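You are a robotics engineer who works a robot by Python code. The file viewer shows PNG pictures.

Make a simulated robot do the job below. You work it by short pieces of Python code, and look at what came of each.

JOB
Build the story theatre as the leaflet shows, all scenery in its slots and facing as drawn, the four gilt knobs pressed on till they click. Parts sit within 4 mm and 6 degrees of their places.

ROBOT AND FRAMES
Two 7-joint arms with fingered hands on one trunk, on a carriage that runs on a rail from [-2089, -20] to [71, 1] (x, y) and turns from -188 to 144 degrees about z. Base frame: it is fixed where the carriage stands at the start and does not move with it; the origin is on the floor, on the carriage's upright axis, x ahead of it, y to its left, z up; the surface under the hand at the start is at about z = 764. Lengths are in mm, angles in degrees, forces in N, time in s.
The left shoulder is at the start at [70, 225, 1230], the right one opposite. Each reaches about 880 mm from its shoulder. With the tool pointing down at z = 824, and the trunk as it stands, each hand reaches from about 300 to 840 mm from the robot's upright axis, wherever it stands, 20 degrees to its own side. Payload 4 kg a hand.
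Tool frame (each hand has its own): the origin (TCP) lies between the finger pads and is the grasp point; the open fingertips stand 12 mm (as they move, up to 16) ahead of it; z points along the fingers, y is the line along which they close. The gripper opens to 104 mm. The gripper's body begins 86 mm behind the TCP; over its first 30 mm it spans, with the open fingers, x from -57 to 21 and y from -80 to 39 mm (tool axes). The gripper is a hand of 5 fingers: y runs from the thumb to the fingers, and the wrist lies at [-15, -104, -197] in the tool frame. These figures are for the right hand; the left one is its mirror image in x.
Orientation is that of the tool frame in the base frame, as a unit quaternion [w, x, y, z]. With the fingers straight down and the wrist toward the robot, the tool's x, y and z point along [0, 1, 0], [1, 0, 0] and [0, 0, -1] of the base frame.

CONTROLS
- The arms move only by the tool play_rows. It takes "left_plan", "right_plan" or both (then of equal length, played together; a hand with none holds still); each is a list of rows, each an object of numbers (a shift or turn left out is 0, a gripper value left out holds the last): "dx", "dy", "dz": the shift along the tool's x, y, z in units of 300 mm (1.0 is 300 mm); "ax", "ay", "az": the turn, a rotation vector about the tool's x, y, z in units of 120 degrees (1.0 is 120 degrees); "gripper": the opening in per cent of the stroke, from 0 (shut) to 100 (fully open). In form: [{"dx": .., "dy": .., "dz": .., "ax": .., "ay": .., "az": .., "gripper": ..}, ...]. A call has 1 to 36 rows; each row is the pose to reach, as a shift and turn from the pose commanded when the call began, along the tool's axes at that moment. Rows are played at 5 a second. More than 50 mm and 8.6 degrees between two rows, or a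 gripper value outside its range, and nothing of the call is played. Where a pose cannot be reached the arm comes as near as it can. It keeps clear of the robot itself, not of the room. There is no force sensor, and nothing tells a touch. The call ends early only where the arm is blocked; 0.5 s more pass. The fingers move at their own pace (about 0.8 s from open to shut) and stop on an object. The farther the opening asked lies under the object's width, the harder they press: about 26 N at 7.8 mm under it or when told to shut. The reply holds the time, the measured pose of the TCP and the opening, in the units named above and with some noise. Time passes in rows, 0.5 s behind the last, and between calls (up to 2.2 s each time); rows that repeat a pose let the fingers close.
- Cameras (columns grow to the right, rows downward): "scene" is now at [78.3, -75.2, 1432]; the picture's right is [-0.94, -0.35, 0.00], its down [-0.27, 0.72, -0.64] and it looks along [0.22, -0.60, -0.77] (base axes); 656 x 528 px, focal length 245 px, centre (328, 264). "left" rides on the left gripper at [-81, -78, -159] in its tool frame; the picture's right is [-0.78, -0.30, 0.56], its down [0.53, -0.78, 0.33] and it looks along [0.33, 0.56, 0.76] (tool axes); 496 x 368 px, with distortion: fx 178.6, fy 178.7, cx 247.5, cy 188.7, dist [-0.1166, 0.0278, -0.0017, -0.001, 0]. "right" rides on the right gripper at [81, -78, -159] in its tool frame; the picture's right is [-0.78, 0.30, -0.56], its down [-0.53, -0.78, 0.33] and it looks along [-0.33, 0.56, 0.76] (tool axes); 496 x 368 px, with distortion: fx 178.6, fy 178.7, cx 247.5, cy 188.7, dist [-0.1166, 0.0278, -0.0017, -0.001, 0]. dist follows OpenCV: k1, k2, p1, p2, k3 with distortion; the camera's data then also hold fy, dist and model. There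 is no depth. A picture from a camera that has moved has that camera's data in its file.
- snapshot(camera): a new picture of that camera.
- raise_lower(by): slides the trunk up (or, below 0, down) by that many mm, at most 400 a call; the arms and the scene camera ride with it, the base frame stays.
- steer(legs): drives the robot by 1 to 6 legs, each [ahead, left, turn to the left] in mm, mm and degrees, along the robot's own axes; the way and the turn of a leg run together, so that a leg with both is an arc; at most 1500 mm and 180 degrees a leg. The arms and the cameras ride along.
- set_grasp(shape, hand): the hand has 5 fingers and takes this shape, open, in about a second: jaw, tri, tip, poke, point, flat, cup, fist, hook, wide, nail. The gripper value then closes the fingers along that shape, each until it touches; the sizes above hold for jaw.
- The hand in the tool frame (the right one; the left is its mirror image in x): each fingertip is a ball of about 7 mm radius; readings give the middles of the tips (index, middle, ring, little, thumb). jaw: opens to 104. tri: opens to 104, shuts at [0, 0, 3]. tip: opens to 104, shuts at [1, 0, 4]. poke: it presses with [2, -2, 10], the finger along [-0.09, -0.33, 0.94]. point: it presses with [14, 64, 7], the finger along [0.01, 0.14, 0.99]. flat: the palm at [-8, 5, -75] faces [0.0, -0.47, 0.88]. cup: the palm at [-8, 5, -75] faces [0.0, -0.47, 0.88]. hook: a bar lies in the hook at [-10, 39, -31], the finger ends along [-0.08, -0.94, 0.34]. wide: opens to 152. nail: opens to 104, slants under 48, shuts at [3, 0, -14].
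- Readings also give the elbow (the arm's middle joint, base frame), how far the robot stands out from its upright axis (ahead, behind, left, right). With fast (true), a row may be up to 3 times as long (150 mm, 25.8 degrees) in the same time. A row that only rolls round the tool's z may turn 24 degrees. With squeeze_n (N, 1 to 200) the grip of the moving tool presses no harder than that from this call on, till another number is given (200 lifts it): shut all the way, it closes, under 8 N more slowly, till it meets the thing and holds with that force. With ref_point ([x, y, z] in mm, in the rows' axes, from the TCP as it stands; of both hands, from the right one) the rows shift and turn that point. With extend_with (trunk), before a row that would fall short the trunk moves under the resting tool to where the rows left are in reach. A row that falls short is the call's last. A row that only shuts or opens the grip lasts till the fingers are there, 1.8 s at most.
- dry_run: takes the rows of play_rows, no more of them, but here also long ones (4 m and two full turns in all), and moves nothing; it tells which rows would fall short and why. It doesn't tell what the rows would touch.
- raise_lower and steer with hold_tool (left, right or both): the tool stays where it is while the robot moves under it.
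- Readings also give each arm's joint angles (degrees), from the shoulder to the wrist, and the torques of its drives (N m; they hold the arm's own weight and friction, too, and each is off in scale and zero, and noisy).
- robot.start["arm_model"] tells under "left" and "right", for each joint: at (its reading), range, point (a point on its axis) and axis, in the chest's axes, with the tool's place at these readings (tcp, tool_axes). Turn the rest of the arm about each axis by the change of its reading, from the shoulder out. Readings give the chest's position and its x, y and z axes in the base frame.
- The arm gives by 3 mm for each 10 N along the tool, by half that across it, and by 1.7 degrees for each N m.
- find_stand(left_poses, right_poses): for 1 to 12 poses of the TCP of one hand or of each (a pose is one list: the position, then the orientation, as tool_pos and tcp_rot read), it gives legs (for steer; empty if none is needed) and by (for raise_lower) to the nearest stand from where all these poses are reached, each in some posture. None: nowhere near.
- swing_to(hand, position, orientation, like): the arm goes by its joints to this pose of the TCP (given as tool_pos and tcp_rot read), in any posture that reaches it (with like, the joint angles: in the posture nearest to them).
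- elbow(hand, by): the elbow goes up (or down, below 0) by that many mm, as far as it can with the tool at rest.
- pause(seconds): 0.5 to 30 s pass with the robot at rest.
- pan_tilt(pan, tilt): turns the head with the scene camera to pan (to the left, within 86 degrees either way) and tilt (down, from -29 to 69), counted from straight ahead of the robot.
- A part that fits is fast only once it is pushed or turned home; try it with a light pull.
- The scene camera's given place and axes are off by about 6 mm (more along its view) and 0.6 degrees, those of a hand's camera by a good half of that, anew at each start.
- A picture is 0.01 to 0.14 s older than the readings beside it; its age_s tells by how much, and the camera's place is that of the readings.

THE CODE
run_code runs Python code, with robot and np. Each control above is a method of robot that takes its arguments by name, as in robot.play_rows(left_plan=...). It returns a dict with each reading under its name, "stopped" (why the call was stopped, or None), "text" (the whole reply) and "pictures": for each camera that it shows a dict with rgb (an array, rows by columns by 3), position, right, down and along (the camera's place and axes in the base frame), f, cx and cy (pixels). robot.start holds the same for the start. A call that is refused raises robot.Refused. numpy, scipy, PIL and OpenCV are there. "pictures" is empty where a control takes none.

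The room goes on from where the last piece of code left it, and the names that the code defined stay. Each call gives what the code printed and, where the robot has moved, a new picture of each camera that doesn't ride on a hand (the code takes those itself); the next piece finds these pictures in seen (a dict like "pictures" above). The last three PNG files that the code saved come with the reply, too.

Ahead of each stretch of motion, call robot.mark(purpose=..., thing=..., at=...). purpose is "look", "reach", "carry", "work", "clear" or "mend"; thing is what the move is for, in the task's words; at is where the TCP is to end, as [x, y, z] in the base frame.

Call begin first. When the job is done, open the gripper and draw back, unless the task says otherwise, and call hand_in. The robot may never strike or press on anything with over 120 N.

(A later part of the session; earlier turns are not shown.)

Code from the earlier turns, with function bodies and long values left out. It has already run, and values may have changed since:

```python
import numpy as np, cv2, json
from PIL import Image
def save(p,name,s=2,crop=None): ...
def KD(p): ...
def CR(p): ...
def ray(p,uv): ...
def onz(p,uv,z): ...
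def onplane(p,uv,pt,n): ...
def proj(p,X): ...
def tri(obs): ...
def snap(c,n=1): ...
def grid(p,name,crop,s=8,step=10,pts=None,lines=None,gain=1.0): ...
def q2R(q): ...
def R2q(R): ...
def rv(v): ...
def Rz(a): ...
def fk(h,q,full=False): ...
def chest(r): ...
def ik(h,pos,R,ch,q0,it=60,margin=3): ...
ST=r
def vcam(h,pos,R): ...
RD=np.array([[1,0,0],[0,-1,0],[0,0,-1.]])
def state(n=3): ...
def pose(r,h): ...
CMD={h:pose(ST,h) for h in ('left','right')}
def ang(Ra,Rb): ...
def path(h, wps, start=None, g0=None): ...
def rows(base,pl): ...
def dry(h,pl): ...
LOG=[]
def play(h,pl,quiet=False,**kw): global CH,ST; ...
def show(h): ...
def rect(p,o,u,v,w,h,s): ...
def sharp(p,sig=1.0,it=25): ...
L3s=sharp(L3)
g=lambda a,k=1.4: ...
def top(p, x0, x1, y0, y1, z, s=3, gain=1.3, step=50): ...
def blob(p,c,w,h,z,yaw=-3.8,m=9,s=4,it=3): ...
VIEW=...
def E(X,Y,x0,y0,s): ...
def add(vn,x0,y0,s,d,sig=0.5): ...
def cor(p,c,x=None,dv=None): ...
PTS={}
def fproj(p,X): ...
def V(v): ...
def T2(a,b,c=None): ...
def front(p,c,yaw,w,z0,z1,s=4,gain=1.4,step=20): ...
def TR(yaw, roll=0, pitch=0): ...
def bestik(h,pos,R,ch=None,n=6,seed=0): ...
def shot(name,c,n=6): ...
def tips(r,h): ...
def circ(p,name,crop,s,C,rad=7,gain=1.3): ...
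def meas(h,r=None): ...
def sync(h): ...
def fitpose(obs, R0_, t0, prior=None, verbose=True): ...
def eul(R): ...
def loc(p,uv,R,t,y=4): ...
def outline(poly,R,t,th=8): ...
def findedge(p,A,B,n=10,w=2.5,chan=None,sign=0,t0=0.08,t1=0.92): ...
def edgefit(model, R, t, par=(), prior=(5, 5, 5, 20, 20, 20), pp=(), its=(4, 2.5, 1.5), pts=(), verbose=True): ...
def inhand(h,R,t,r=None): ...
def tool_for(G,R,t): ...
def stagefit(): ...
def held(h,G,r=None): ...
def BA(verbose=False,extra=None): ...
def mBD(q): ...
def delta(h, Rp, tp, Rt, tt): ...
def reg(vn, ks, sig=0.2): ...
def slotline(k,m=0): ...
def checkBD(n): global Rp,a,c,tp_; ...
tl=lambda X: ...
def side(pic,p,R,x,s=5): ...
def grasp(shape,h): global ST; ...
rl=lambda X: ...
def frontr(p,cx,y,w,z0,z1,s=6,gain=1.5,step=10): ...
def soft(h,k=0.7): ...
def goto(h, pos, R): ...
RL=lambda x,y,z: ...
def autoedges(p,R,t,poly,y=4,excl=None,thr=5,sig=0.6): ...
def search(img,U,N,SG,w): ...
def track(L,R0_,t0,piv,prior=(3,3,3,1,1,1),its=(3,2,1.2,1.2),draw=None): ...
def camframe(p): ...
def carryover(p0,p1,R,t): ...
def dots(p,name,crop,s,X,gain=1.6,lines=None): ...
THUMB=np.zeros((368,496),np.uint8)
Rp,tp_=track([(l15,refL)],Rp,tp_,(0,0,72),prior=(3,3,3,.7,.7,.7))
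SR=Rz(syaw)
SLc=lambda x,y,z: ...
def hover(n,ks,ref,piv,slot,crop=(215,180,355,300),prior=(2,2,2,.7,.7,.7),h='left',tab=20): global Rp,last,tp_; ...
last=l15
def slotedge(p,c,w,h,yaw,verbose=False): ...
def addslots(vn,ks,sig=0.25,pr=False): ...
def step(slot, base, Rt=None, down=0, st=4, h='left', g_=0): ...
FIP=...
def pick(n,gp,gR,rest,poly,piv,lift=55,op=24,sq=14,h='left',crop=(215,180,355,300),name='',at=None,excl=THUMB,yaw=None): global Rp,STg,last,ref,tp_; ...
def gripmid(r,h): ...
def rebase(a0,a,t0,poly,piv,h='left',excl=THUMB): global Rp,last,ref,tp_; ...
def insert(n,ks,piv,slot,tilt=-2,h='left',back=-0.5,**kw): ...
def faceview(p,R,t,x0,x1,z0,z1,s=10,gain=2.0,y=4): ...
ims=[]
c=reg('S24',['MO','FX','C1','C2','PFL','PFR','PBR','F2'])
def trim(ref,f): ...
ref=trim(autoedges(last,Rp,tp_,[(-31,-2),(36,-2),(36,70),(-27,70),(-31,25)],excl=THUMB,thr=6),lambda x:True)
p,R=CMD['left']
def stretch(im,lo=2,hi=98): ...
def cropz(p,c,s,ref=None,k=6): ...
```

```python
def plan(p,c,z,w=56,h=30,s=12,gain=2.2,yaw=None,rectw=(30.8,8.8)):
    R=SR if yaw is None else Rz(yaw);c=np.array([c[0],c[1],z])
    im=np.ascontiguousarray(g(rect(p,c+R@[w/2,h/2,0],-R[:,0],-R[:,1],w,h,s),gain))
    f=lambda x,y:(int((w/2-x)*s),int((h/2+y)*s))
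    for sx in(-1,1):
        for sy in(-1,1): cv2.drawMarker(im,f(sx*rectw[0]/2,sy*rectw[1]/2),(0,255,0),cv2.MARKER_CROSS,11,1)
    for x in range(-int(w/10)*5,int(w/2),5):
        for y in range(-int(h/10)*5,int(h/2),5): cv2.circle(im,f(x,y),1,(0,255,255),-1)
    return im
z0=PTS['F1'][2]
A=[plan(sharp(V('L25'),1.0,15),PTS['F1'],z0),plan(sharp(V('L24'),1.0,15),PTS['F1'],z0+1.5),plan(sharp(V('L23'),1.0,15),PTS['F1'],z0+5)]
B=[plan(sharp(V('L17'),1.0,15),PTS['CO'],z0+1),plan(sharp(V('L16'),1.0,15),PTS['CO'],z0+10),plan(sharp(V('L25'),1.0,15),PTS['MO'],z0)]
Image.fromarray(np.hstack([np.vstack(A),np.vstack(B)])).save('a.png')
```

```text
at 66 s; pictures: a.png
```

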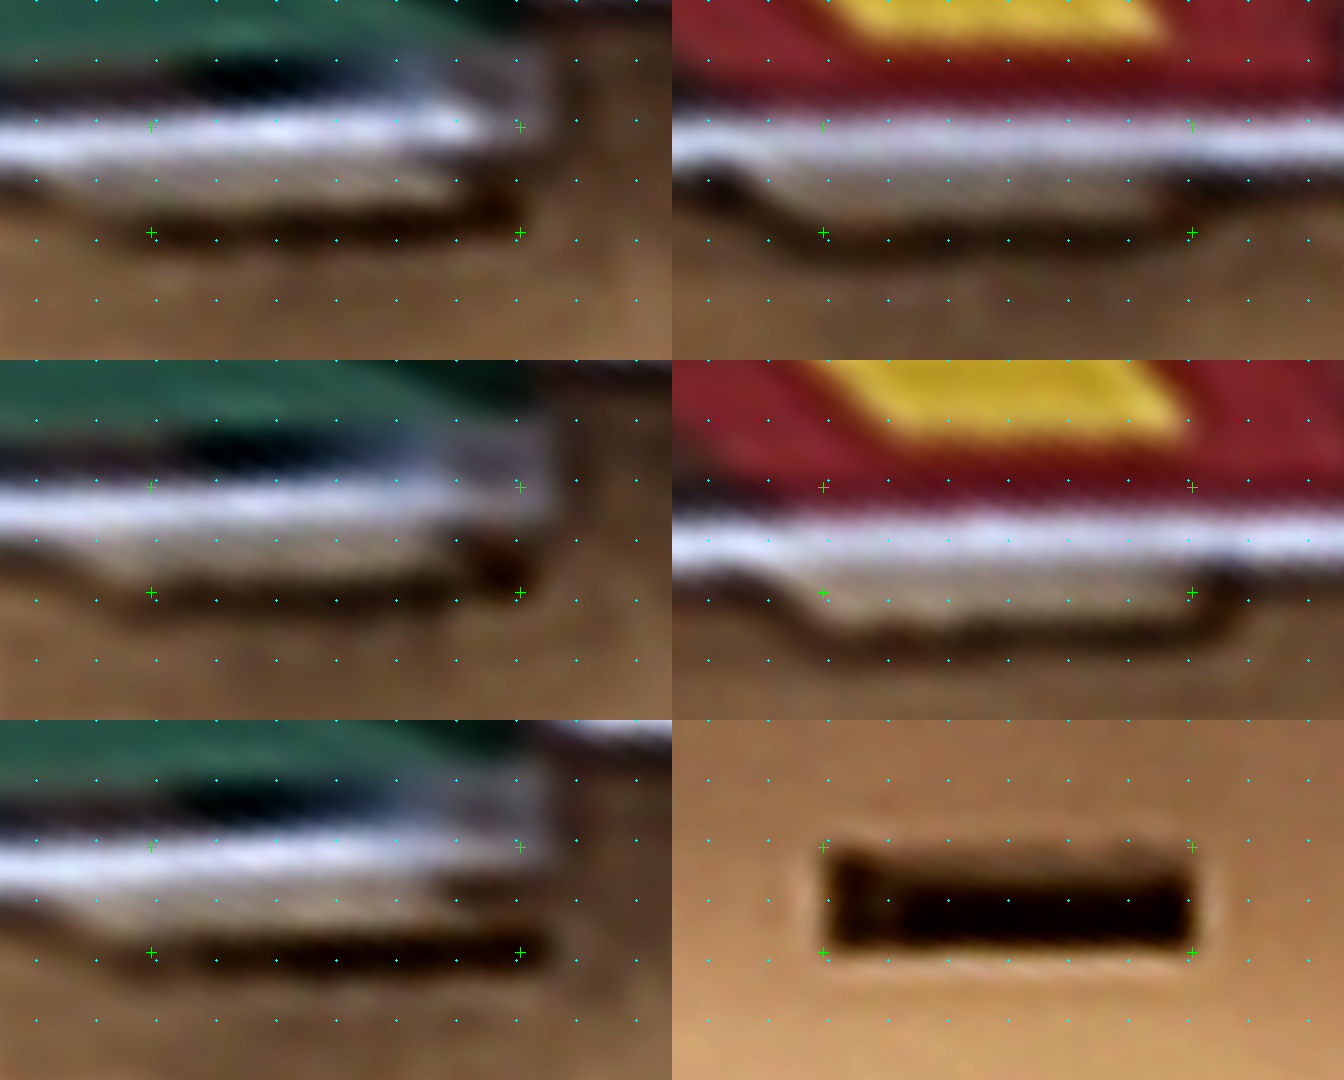

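```python
def nudge(h,d,yaw=0,piv=None):
    p,R=CMD[h];piv=p if piv is None else piv;return piv+Rz(yaw)@(p-piv)+SR@np.array(d,float),Rz(yaw)@R
robot.mark(purpose="mend",thing="left fir",at=(PTS['F1']+[0,3,131]).tolist())
p,R=CMD['left'];w=nudge('left',(-1.8,1.0,8.5),-0.8)
play('left',path('left',[(p+[0,0,8.5],R,0,9),(*w,0,9)]))
hover('26',['F2','MO','FX','PBR'],ref,(0,0,108),'F1',prior=(2,1,2,.3,.3,.3))
def look(slot,tab=17,gain=2.2):
    h=max(0,tp_[2]-tab-PTS[slot][2]);print('tab end above rim',round(h,1));f=(lambda p:sharp(p,1.0,15)) if 'dist' in last and VIEW['L0'] and np.allclose(last['position'],last['position']) else (lambda p:p)
    Image.fromarray(np.hstack([plan(f(last),PTS[slot],PTS[slot][2]+h,gain=gain),plan(sharp(V('L17'),1.0,15),PTS['CO'],z0+1)])).save('b.png')
look('F1')
```

```text
left t 67.1 pos [ 463.2 -478.7  922.9] err [ 0.4  0.6 -0.6] rot err [0.19, -0.06, 0.13] open 0.9 q [43.8, 69.5, -77.5, 111.3, 13.6, -47.3, 64.6] tq [7.77, 5.27, 4.47, 2.66, -0.92, 0.19, 0.04] elb [616.0, -114.9, 1234.4] chestz 1332.7
L26 dv [0.39, 0.09, -0.96, 0.03, -0.06, -0.08] res 0.15
track [(137, 140, 0.26)] x [-0.83, 1.56, 0.61, -0.07, 0.14, -0.12]
piece eul [ 1.3 -2.3  2. ] base offset [-3.7  0.9 19.5] tab end offset [-4.4  0.1 -0.4]
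tab end above rim 2.5
at 67 s; pictures: scene, a.png, b.png
```

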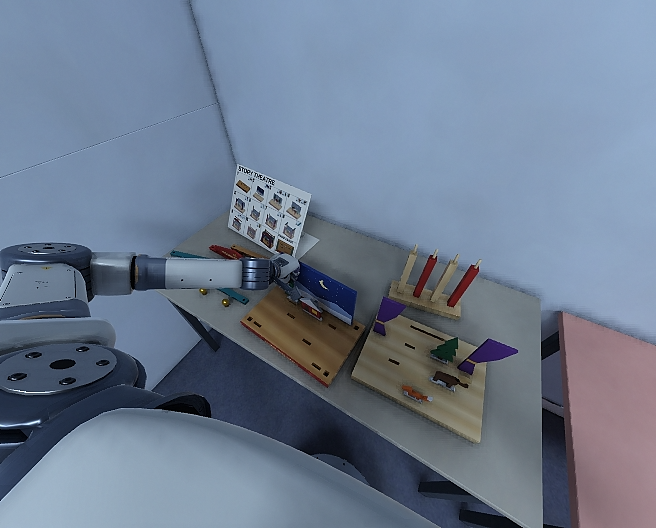

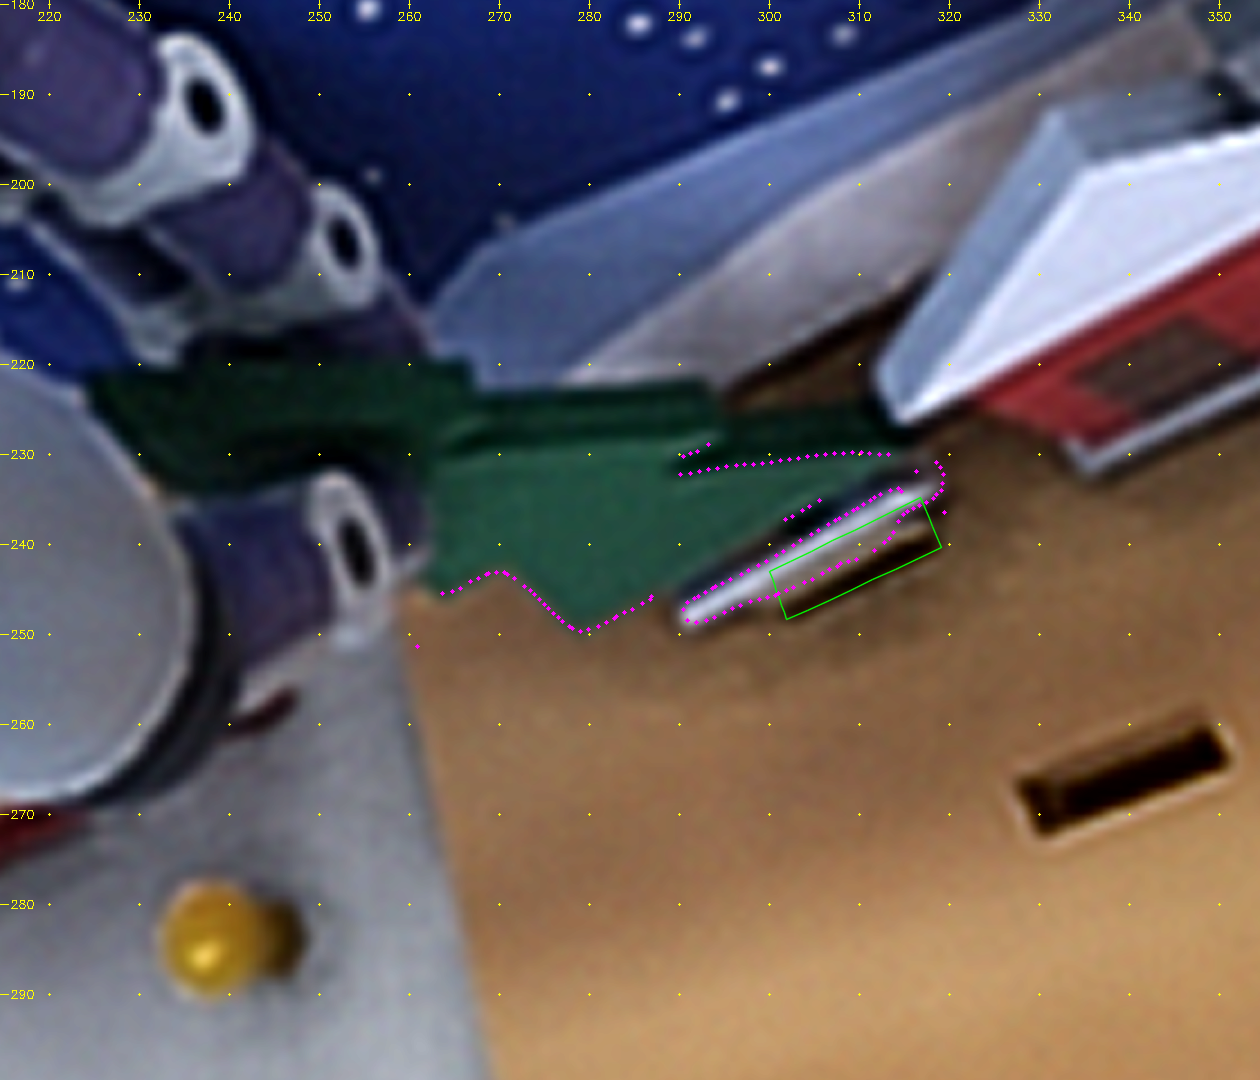

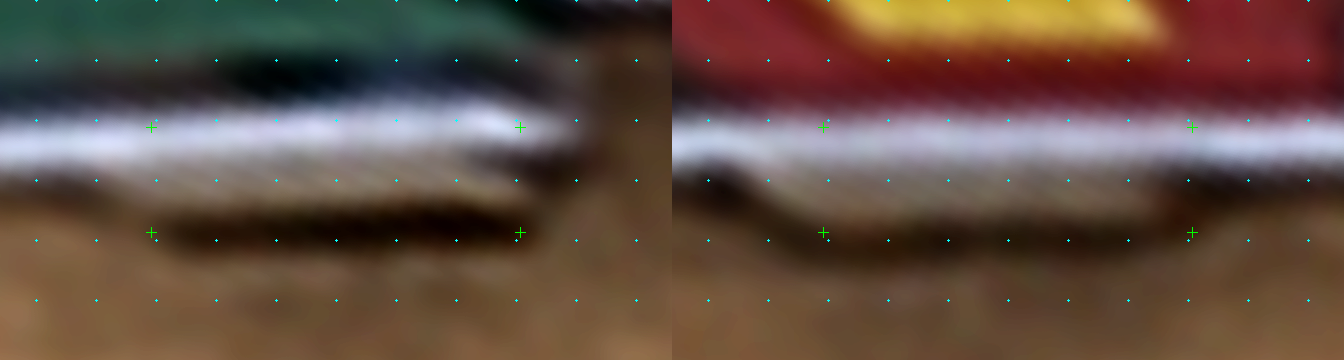

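```python
w=nudge('left',(2.2,1.0,-1.2),-1.3)
play('left',path('left',[(*w,0,9)]))
hover('27',['F2','MO','FX','PBR'],ref,(0,0,108),'F1',prior=(2,1,2,.3,.3,.3));look('F1')
```

```text
left t 67.6 pos [ 465.4 -477.1  922.1] err [ 0.3  1.3 -0.2] rot err [0.2, -0.03, 0.05] open 0.9 q [43.8, 70.1, -77.7, 111.0, 13.8, -45.5, 63.7] tq [8.16, 5.45, 4.55, 2.69, -0.75, 0.2, -0.02] elb [616.9, -112.0, 1238.3] chestz 1332.7
L27 dv [-0.24, 0.0, -0.26, 0.01, 0.02, -0.11] res 0.14
track [(139, 140, 0.26)] x [-0.23, -0.16, 0.03, -0.04, 0.15, -0.13]
piece eul [ 0.1 -2.5  1.9] base offset [-1.1  2.2 18.1] tab end offset [-1.8  1.4 -1.9]
tab end above rim 1.1
at 68 s; pictures: scene, a.png, b.png
```

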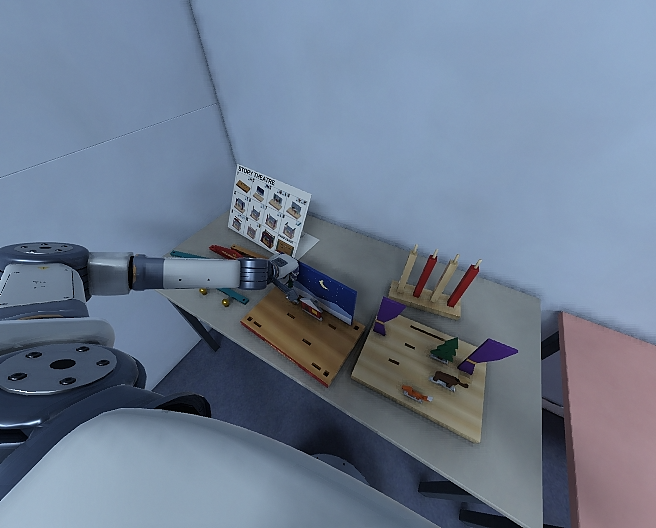

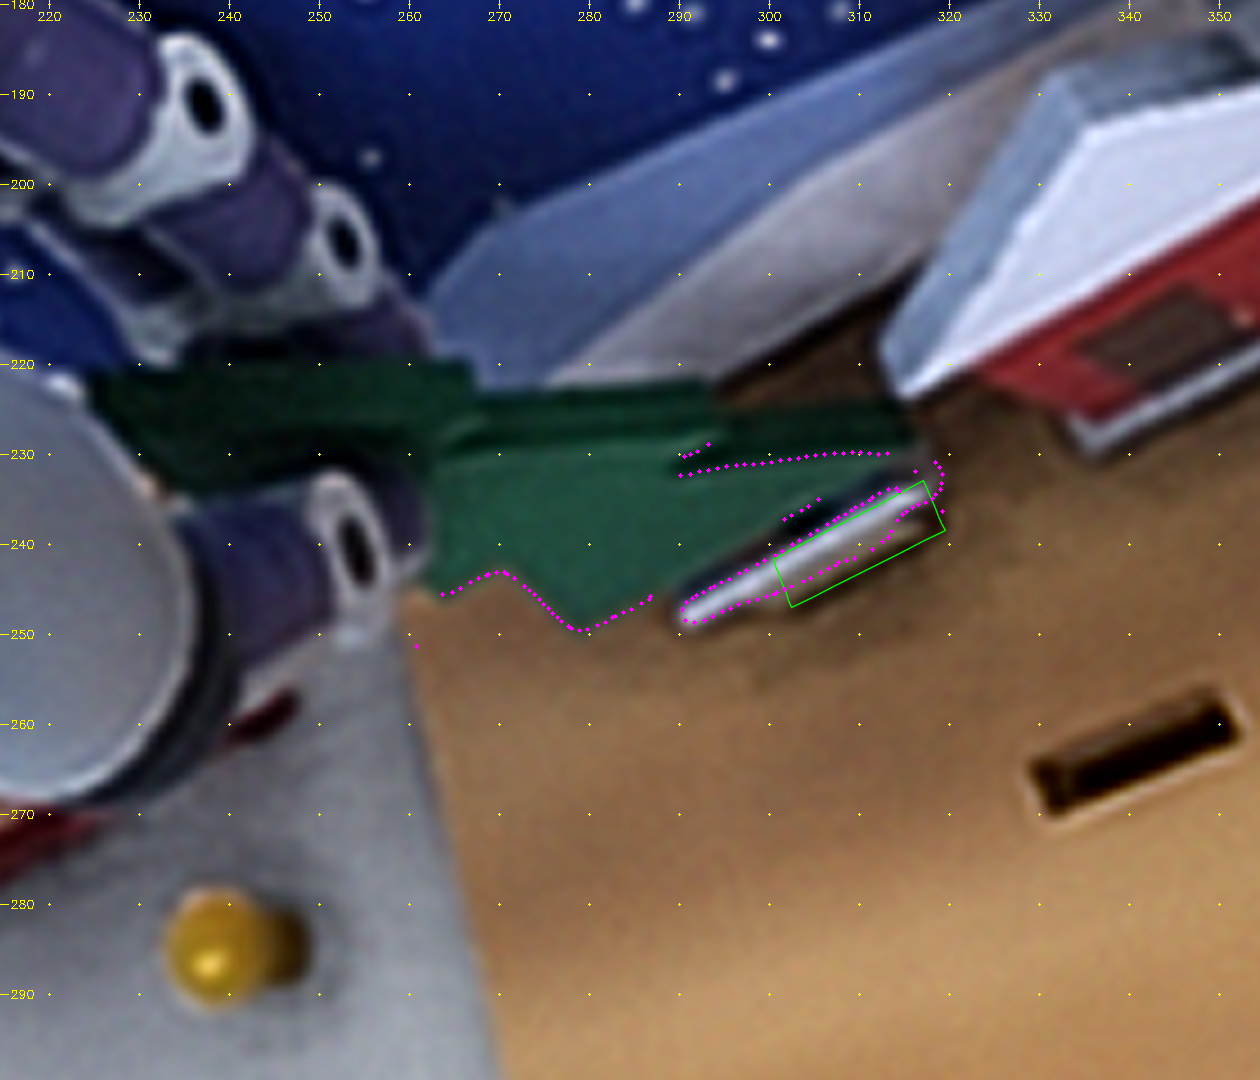

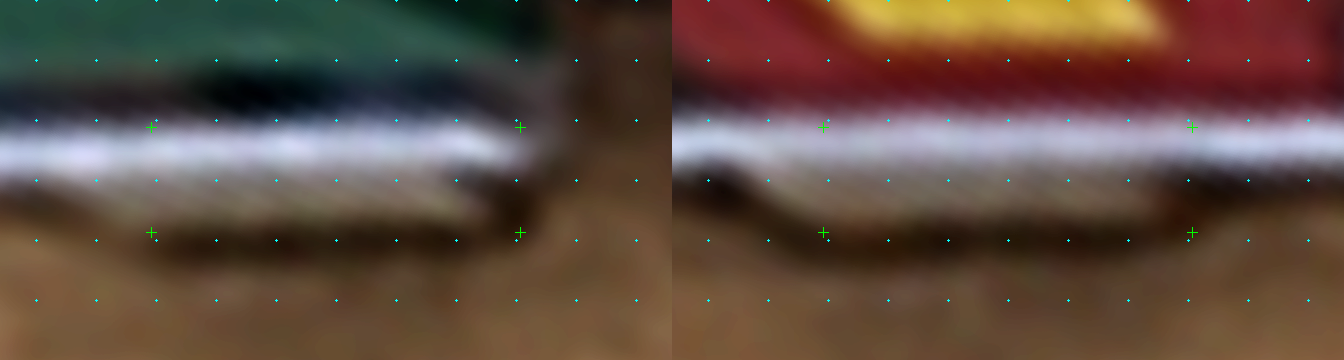

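```python
robot.mark(purpose="carry",thing="left fir",at=(PTS['F1']+[0,3,112]).tolist())
w=nudge('left',(0,-0.3,-7))
play('left',path('left',[(*w,0,2.4)]))
hover('28',['F2','MO','FX','PBR'],ref,(0,0,108),'F1',prior=(2,1,2,.3,.3,.3));look('F1')
```

```text
left t 69.0 pos [ 464.1 -477.2  920.8] err [-0.9  1.5  5.5] rot err [-0.16, -0.15, 0.14] open 4.0 q [43.4, 69.8, -77.6, 110.8, 13.0, -45.4, 64.0] tq [5.63, 4.81, 2.82, 2.45, -0.25, 0.03, 0.09] elb [615.3, -113.6, 1238.4] chestz 1331.7
L28 dv [0.05, 0.31, -0.48, 0.04, -0.01, -0.08] res 0.16
track [(138, 140, 0.34)] x [-1.56, -2.42, 7.22, 0.06, 0.25, -0.04]
piece eul [ 7.1 -4.3 -0.7] base offset [ 3.7 -0.9 16.8] tab end offset [ 4.1 -2.3 -3.2]
tab end above rim 0
at 69 s; pictures: scene, a.png, b.png
```

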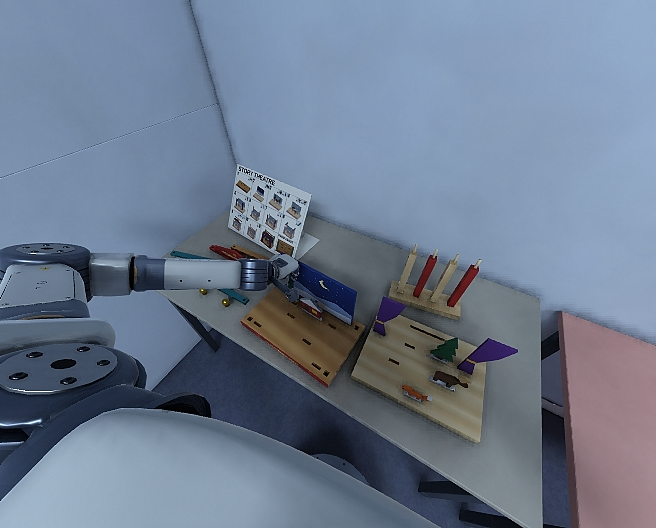

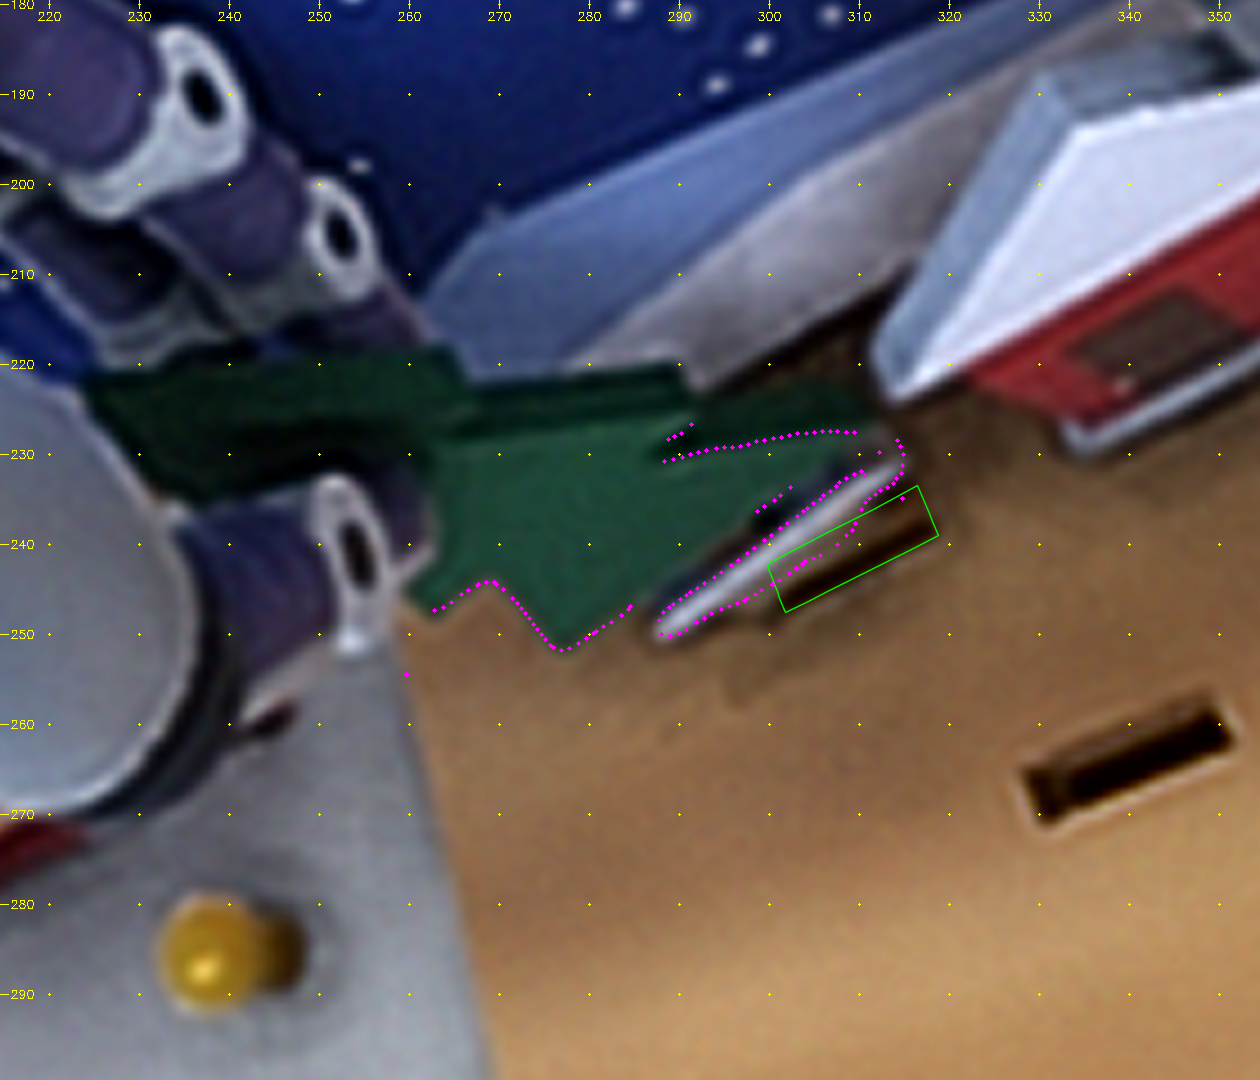

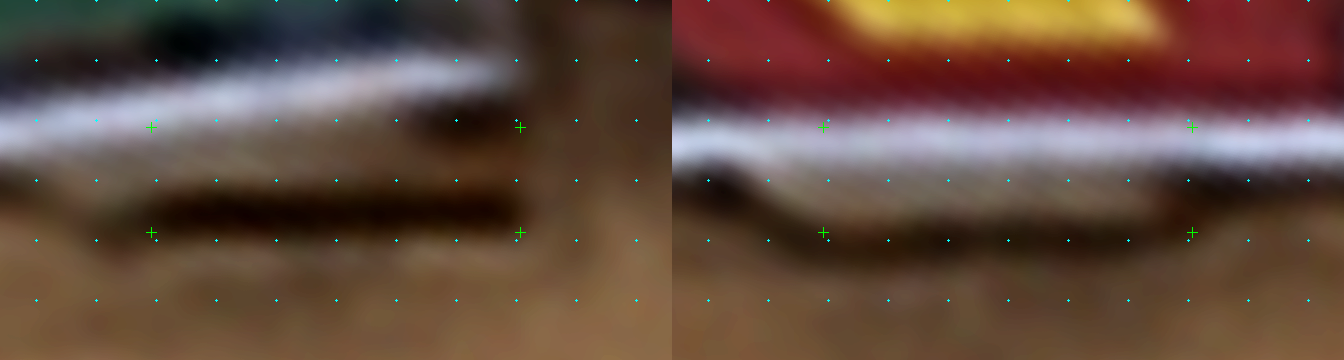

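```python
def tq(h,pt,F,r=None):
    r=r or ST;c,C=chest(r);T,RT,pts,axs=fk(h,r[h+'_joint angles'],True);X=C.T@(np.array(pt)-c);f=C.T@np.array(F,float)
    return -np.array([a@np.cross(X-p,f) for p,a in zip(pts,axs)])/1000
p,R=meas('left');print('tool eul',eul(SR.T@R@RD.T),SR.T@(p-SLc(0,0,0)))
for n,pt in (('tab',PTS['F1']),('bd top',SLc(80,-85,184)),('bd top L',SLc(120,-85,184))):
    print(n,[np.round(tq('left',pt,F),2).tolist() for F in ((0,0,10),(10,0,0),(0,10,0))])
for t in LOG[-9:]:
    print([l.split(': ')[1] for l in t.split('\n') if l.startswith(('left_fingertips','left_joint torq'))])
c=shot('S28','scene',10);c=reg('S28',['MO','FX','C1','C2','PFL','PFR','PBR','F2'])
def mBD2(q):
    W,H,T=139.4,181,3.7
    return [(c,(-W,-T,H),(20,-T,H),{}),(c,(-90,T,0),(-W,T,0),dict(n=5)),(c,(-W,-T,40),(-W,-T,H),{})]
for vn in ('S12','S22','S24','S28'):
    c=V(vn);edgefit(mBD2,SR,PTS['BD']+[0,1,3.4],prior=(2,.2,.3,.3,.3,.3),its=(3,1.5))
print('top edge in tool frame',[R.T@(SLc(x,-85,185)-p) for x in (60,80,100,120,139)])
grid(sharp(last),'a.png',(150,130,300,280),9,gain=1.8)
```

```text
tool eul [  2.   -7.5 -10.9] [ 77.9 -44.2 128.8]
tab [[-4.49, -0.91, -3.91, -1.33, 0.9, -0.29, -0.04], [-0.52, -6.89, -0.3, 5.51, 1.67, 2.92, 1.25], [5.37, -1.54, 4.75, -0.67, -1.87, 1.08, 0.27]]
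bd top [[-4.87, -0.88, -4.28, -1.38, 1.12, -0.41, -0.1], [-0.34, -5.82, -0.67, 4.79, 0.21, 2.01, -0.31], [3.54, -1.4, 2.99, -0.92, -0.8, 0.5, 0.04]]
bd top L [[-4.93, -1.16, -4.25, -1.16, 1.42, -0.17, 0.18], [-0.34, -5.84, -0.67, 4.81, 0.2, 2.03, -0.33], [3.54, -1.67, 2.89, -0.59, -0.96, 0.79, -0.24]]
['[[-8.2, 7.0, 5.1], [10.3, 6.1, 3.7], [25.2, -4.0, -66.1], [37.3, -6.3, -71.3], [0.2, -12.1, 3.0]]', '[13.03, -3.54, 4.31, 4.59, -0.99, -0.04, -0.03]']
['[[-8.2, 7.0, 5.1], [10.3, 6.1, 3.7], [25.2, -4.0, -66.1], [37.3, -6.3, -71.3], [0.2, -12.1, 3.0]]', '[8.95, 4.87, 5.01, 2.63, -0.74, 0.25, -0.01]']
['[[-9.7, 6.5, 4.3], [7.6, 6.8, 5.4], [25.2, -4.0, -66.1], [37.3, -6.3, -71.3], [0.2, -12.1, 3.0]]', '[7.56, 4.62, 4.03, 2.35, -0.64, 0.07, -0.02]']
['[[-9.7, 6.5, 4.3], [8.8, 7.1, 5.7], [25.2, -4.0, -66.1], [37.3, -6.3, -71.3], [0.2, -12.1, 3.0]]', '[8.19, 5.08, 4.8, 3.37, -0.99, 0.06, 0.07]']
['[[-9.7, 6.5, 4.3], [8.8, 7.1, 5.7], [25.2, -4.0, -66.1], [37.3, -6.3, -71.3], [0.2, -12.1, 3.0]]', '[8.03, 5.53, 4.56, 2.91, -1.0, 0.2, 0.08]']
['[[-9.7, 6.5, 4.3], [8.0, 6.8, 4.1], [25.2, -4.0, -66.1], [37.3, -6.3, -71.3], [-0.8, -12.2, 2.9]]', '[5.9, 4.79, 2.22, 1.44, 0.1, -0.11, -0.05]']
['[[-9.7, 6.5, 4.3], [7.2, 5.8, 5.8], [25.2, -4.0, -66.1], [37.3, -6.3, -71.3], [-0.8, -12.2, 2.9]]', '[7.77, 5.27, 4.47, 2.66, -0.92, 0.19, 0.04]']
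['[[-9.7, 6.5, 4.3], [7.2, 5.8, 5.8], [25.2, -4.0, -66.1], [37.3, -6.3, -71.3], [-0.8, -12.2, 2.9]]', '[8.16, 5.45, 4.55, 2.69, -0.75, 0.2, -0.02]']
['[[-9.7, 6.5, 4.3], [10.1, 4.5, 4.6], [25.2, -4.0, -66.1], [37.3, -6.3, -71.3], [-1.7, -12.0, 2.1]]', '[5.63, 4.81, 2.82, 2.45, -0.25, 0.03, 0.09]']
S28 dv [0.05, -0.02, -0.06, 0.01, -0.01, 0.01] res 0.09
edges [(10, -0.06, 0.41), (5, -0.06, 0.03), (10, 0.04, 0.12)]
eul(yaw,x,y) [-3.86, 0.32, 0.08] t [ 382.8 -515.1  795.4] par [] sd [0.16, 0.14, 0.19, 0.27, 0.29, 0.3]
edges [(10, 0.0, 0.09), (5, 0.01, 0.04), (10, -0.02, 0.08)]
eul(yaw,x,y) [-3.81, 2.37, 0.12] t [ 382.8 -515.2  795.5] par [] sd [0.16, 0.13, 0.19, 0.26, 0.28, 0.29]
edges [(10, -0.01, 0.07), (5, 0.01, 0.01), (10, 0.04, 0.11)]
eul(yaw,x,y) [-3.94, 0.89, 0.16] t [ 382.9 -515.2  795.5] par [] sd [0.15, 0.15, 0.19, 0.3, 0.28, 0.3]
edges [(10, 0.01, 0.08), (5, -0.01, 0.05), (10, 0.04, 0.13)]
eul(yaw,x,y) [-3.9, 0.43, 0.07] t [ 382.8 -515.2  795.4] par [] sd [0.15, 0.14, 0.19, 0.27, 0.28, 0.29]
top edge in tool frame [array([ -9.3,  47.1, -53.3]), array([ 10.3,  47.8, -49.4]), array([ 29.9,  48.5, -45.5]), array([ 49.5,  49.2, -41.6]), array([ 68.1,  49.8, -37.9])]
at 69 s; pictures: a.png
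```

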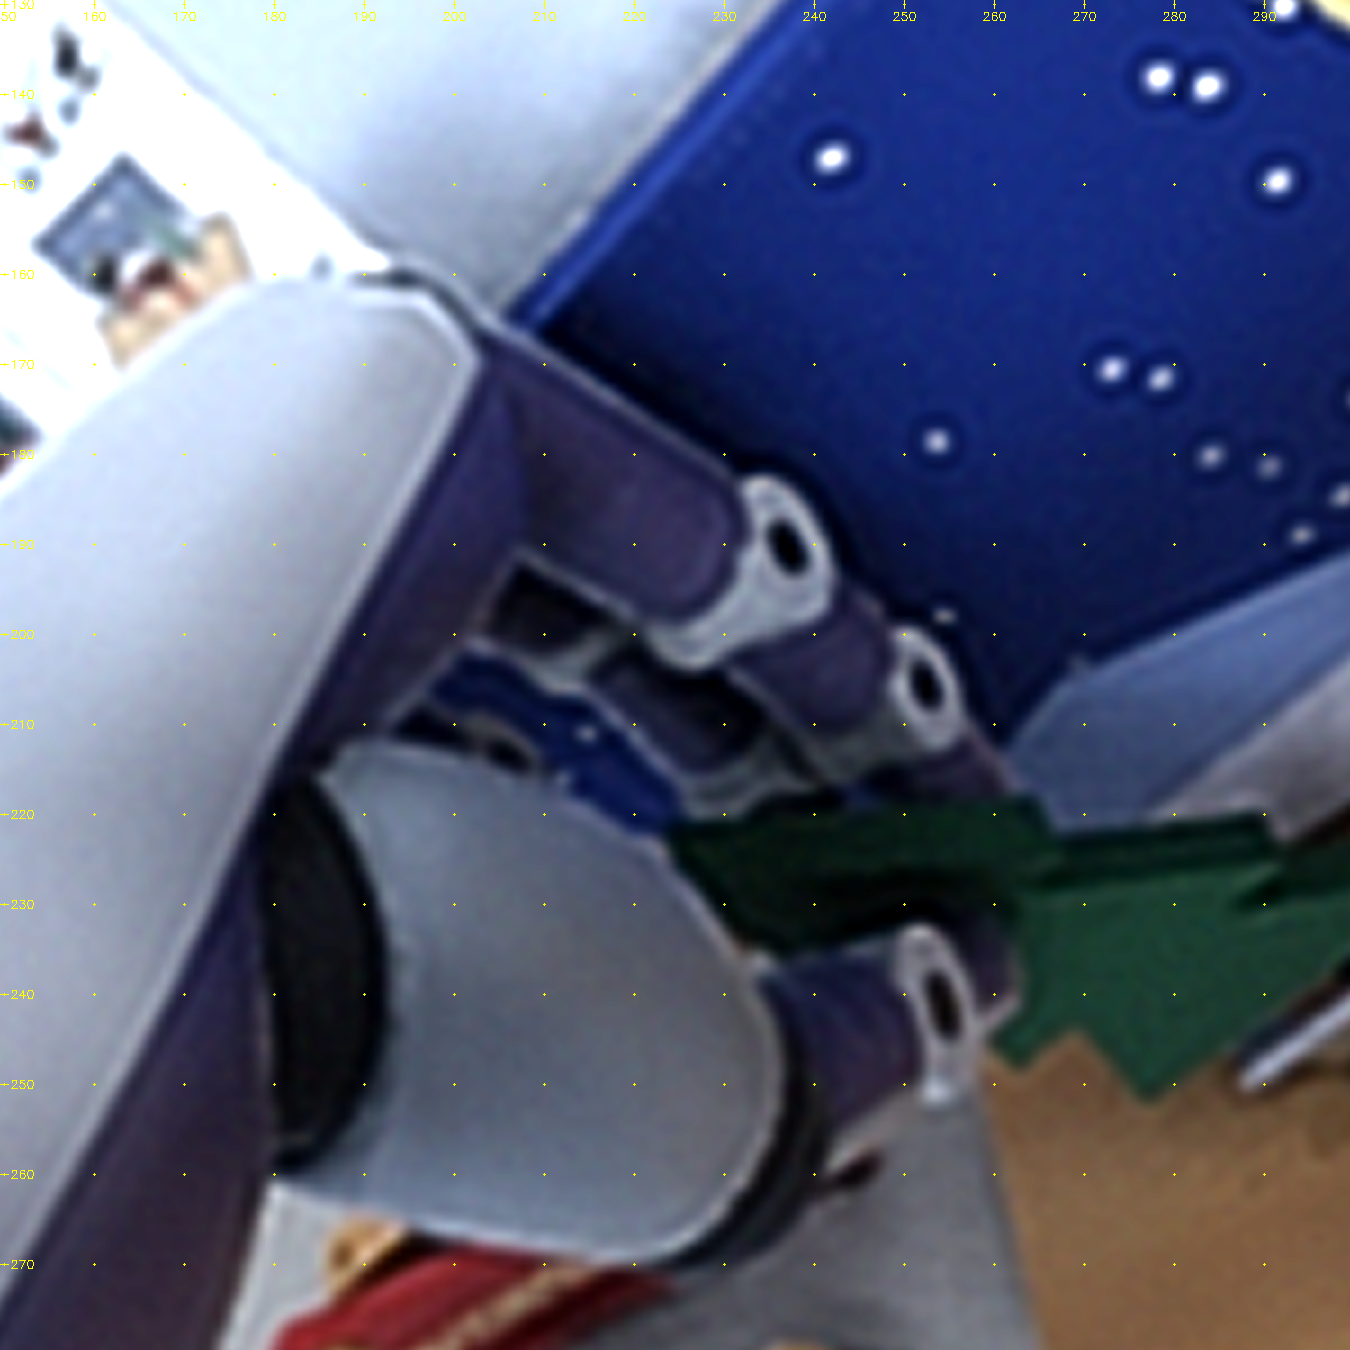

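```python
robot.mark(purpose="mend",thing="left fir",at=(PTS['F1']+[0,3,136]).tolist())
w=nudge('left',(-1.5,1.5,14),-3)
play('left',path('left',[(*w,0,7)]));print(ST['left_fingertips'])
hover('29',['F2','MO','FX','PBR'],ref,(0,0,108),'F1',prior=(3,2,4,.3,.3,.3));look('F1')
Image.fromarray(faceview(sharp(last,1.0,15),Rp,tp_,-40,40,-35,125,7)).save('c.png')
```

```text
left t 70.0 pos [ 462.8 -475.2  928.9] err [-0.8  1.9 -0.4] rot err [0.1, 0.01, 0.38] open 3.0 q [44.5, 71.4, -77.8, 111.9, 15.7, -43.5, 60.5] tq [8.7, 5.48, 4.9, 3.04, -0.77, 0.13, 0.02] elb [623.4, -107.8, 1243.3] chestz 1331.1
[[-7.8, 7.6, 4.3], [10.1, 4.5, 4.6], [25.2, -4.0, -66.1], [37.3, -6.3, -71.3], [-1.1, -12.5, 2.8]]
L29 dv [0.48, 1.27, -0.14, 0.1, -0.06, 0.01] res 0.09
track [(140, 140, 0.38)] x [0.15, 0.46, 0.66, 0.01, -0.02, -0.0]
piece eul [ 5.1 -3.7 -0.2] base offset [ 0.8  1.1 25.6] tab end offset [ 1.  -0.2  5.7]
tab end above rim 8.6
at 70 s; pictures: scene, a.png, b.png, c.png
```

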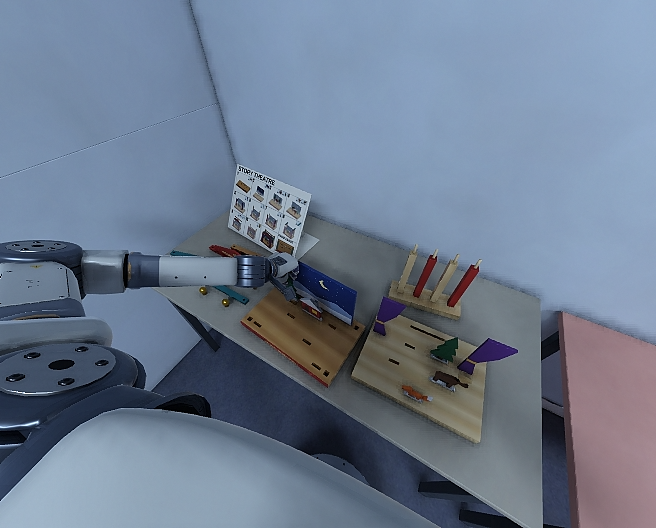

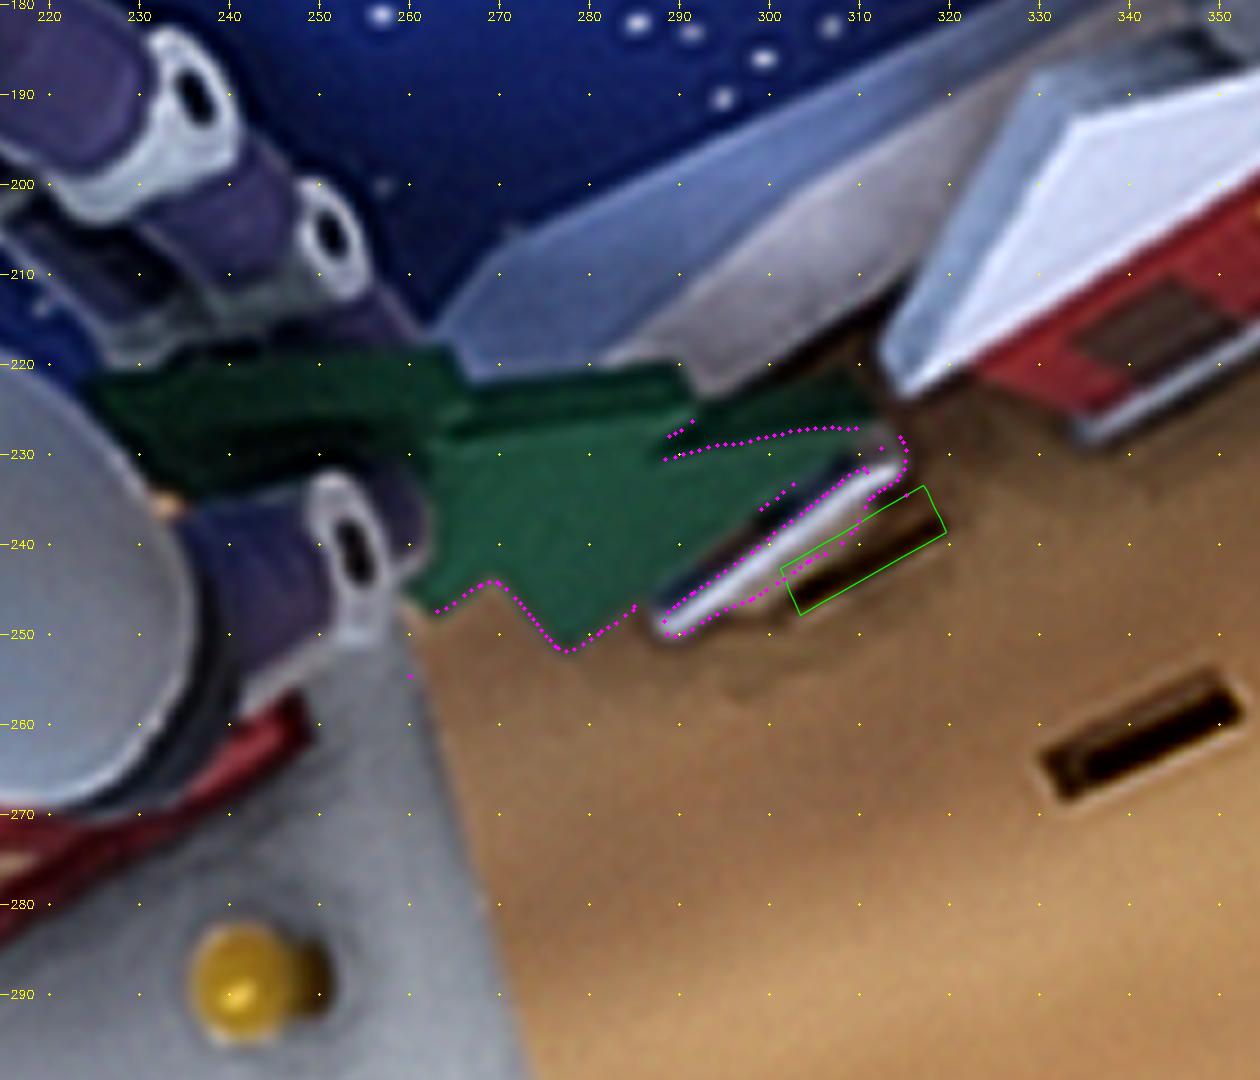

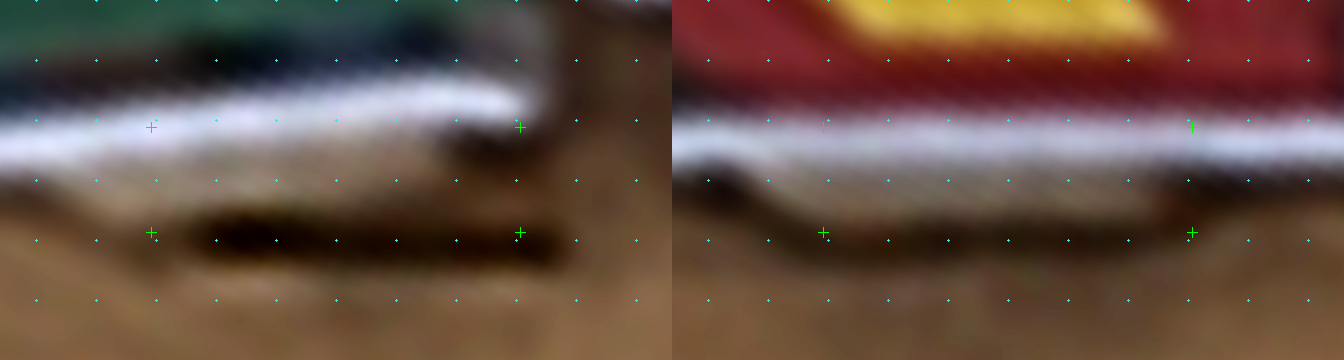

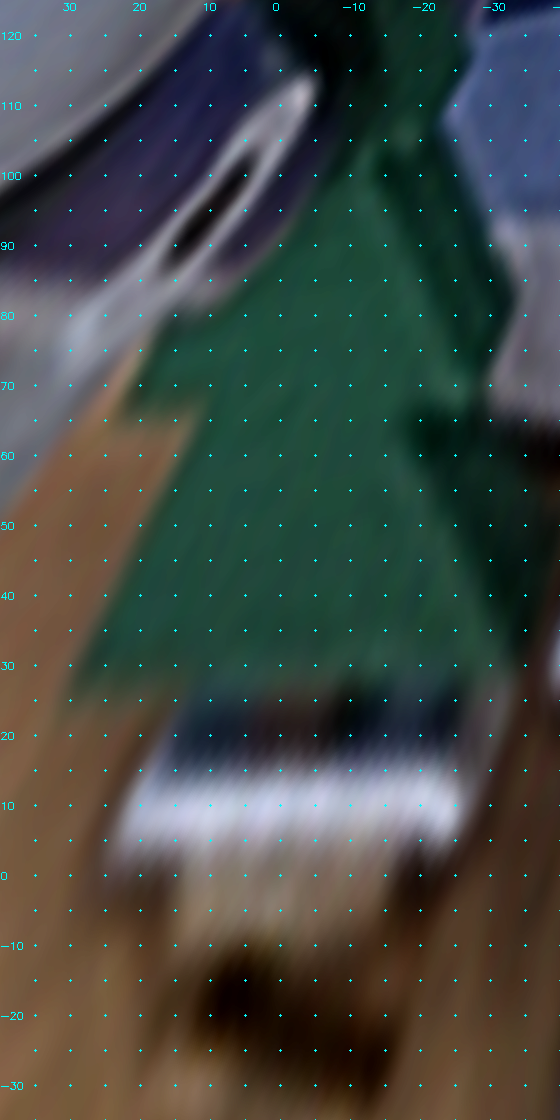

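```python
# take the bias seen in the square-on view out of the piece frame
db=np.array([-0.3,-1.25,0]);tp_=tp_+Rp@db;ref=[ref[0]-db,ref[1],ref[2]]
TD=17.0
def corner(slot,Rt,c,x=15):
    # base position that puts the tab's lower corner (x, mid-thickness) at slot+c
    return PTS[slot]+SR@np.array(c,float)-Rt@[x,0,-TD]
def report(slot):
    print('low corners',[SR.T@(tp_+Rp@[x,0,-TD]-PTS[slot]) for x in (15,-15)])
Rt=SR@rv([-3.5,0,0])@rv([0,8,0])
w=delta('left',Rp,tp_,Rt,corner('F1',Rt,(12,0,9)))
play('left',path('left',[(*w,0,8),(w[0]+[0,0,-6],w[1],0,3)]))
hover('30',['F2','MO','FX','PBR'],ref,(0,0,108),'F1',prior=(3,2,4,.3,.3,.3));report('F1')
Image.fromarray(plan(sharp(last,1.0,15),PTS['F1'],z0+3)).save('b.png')
```

```text
left t 71.2 pos [ 479.6 -476.   923.6] err [ 0.7  1.  -1.1] rot err [-0.01, 0.03, 0.04] open 2.6 q [46.4, 75.2, -80.3, 105.6, 29.0, -24.7, 50.4] tq [7.64, 5.28, 4.87, 2.04, -0.54, 0.37, 0.0] elb [628.2, -92.9, 1264.2] chestz 1331.1
L30 dv [0.25, 0.13, 0.21, -0.0, -0.01, -0.01] res 0.13
track [(136, 140, 0.23)] x [-0.74, -0.07, -1.51, 0.04, 0.08, -0.03]
piece eul [-1.9 -4.6  8. ] base offset [-0.2 -0.1 20.9] tab end offset [-3.  -1.6  1.1]
low corners [array([12.2, -2.1,  2. ]), array([-17.4,  -0.8,   6.1])]
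at 71 s; pictures: scene, a.png, b.png
```

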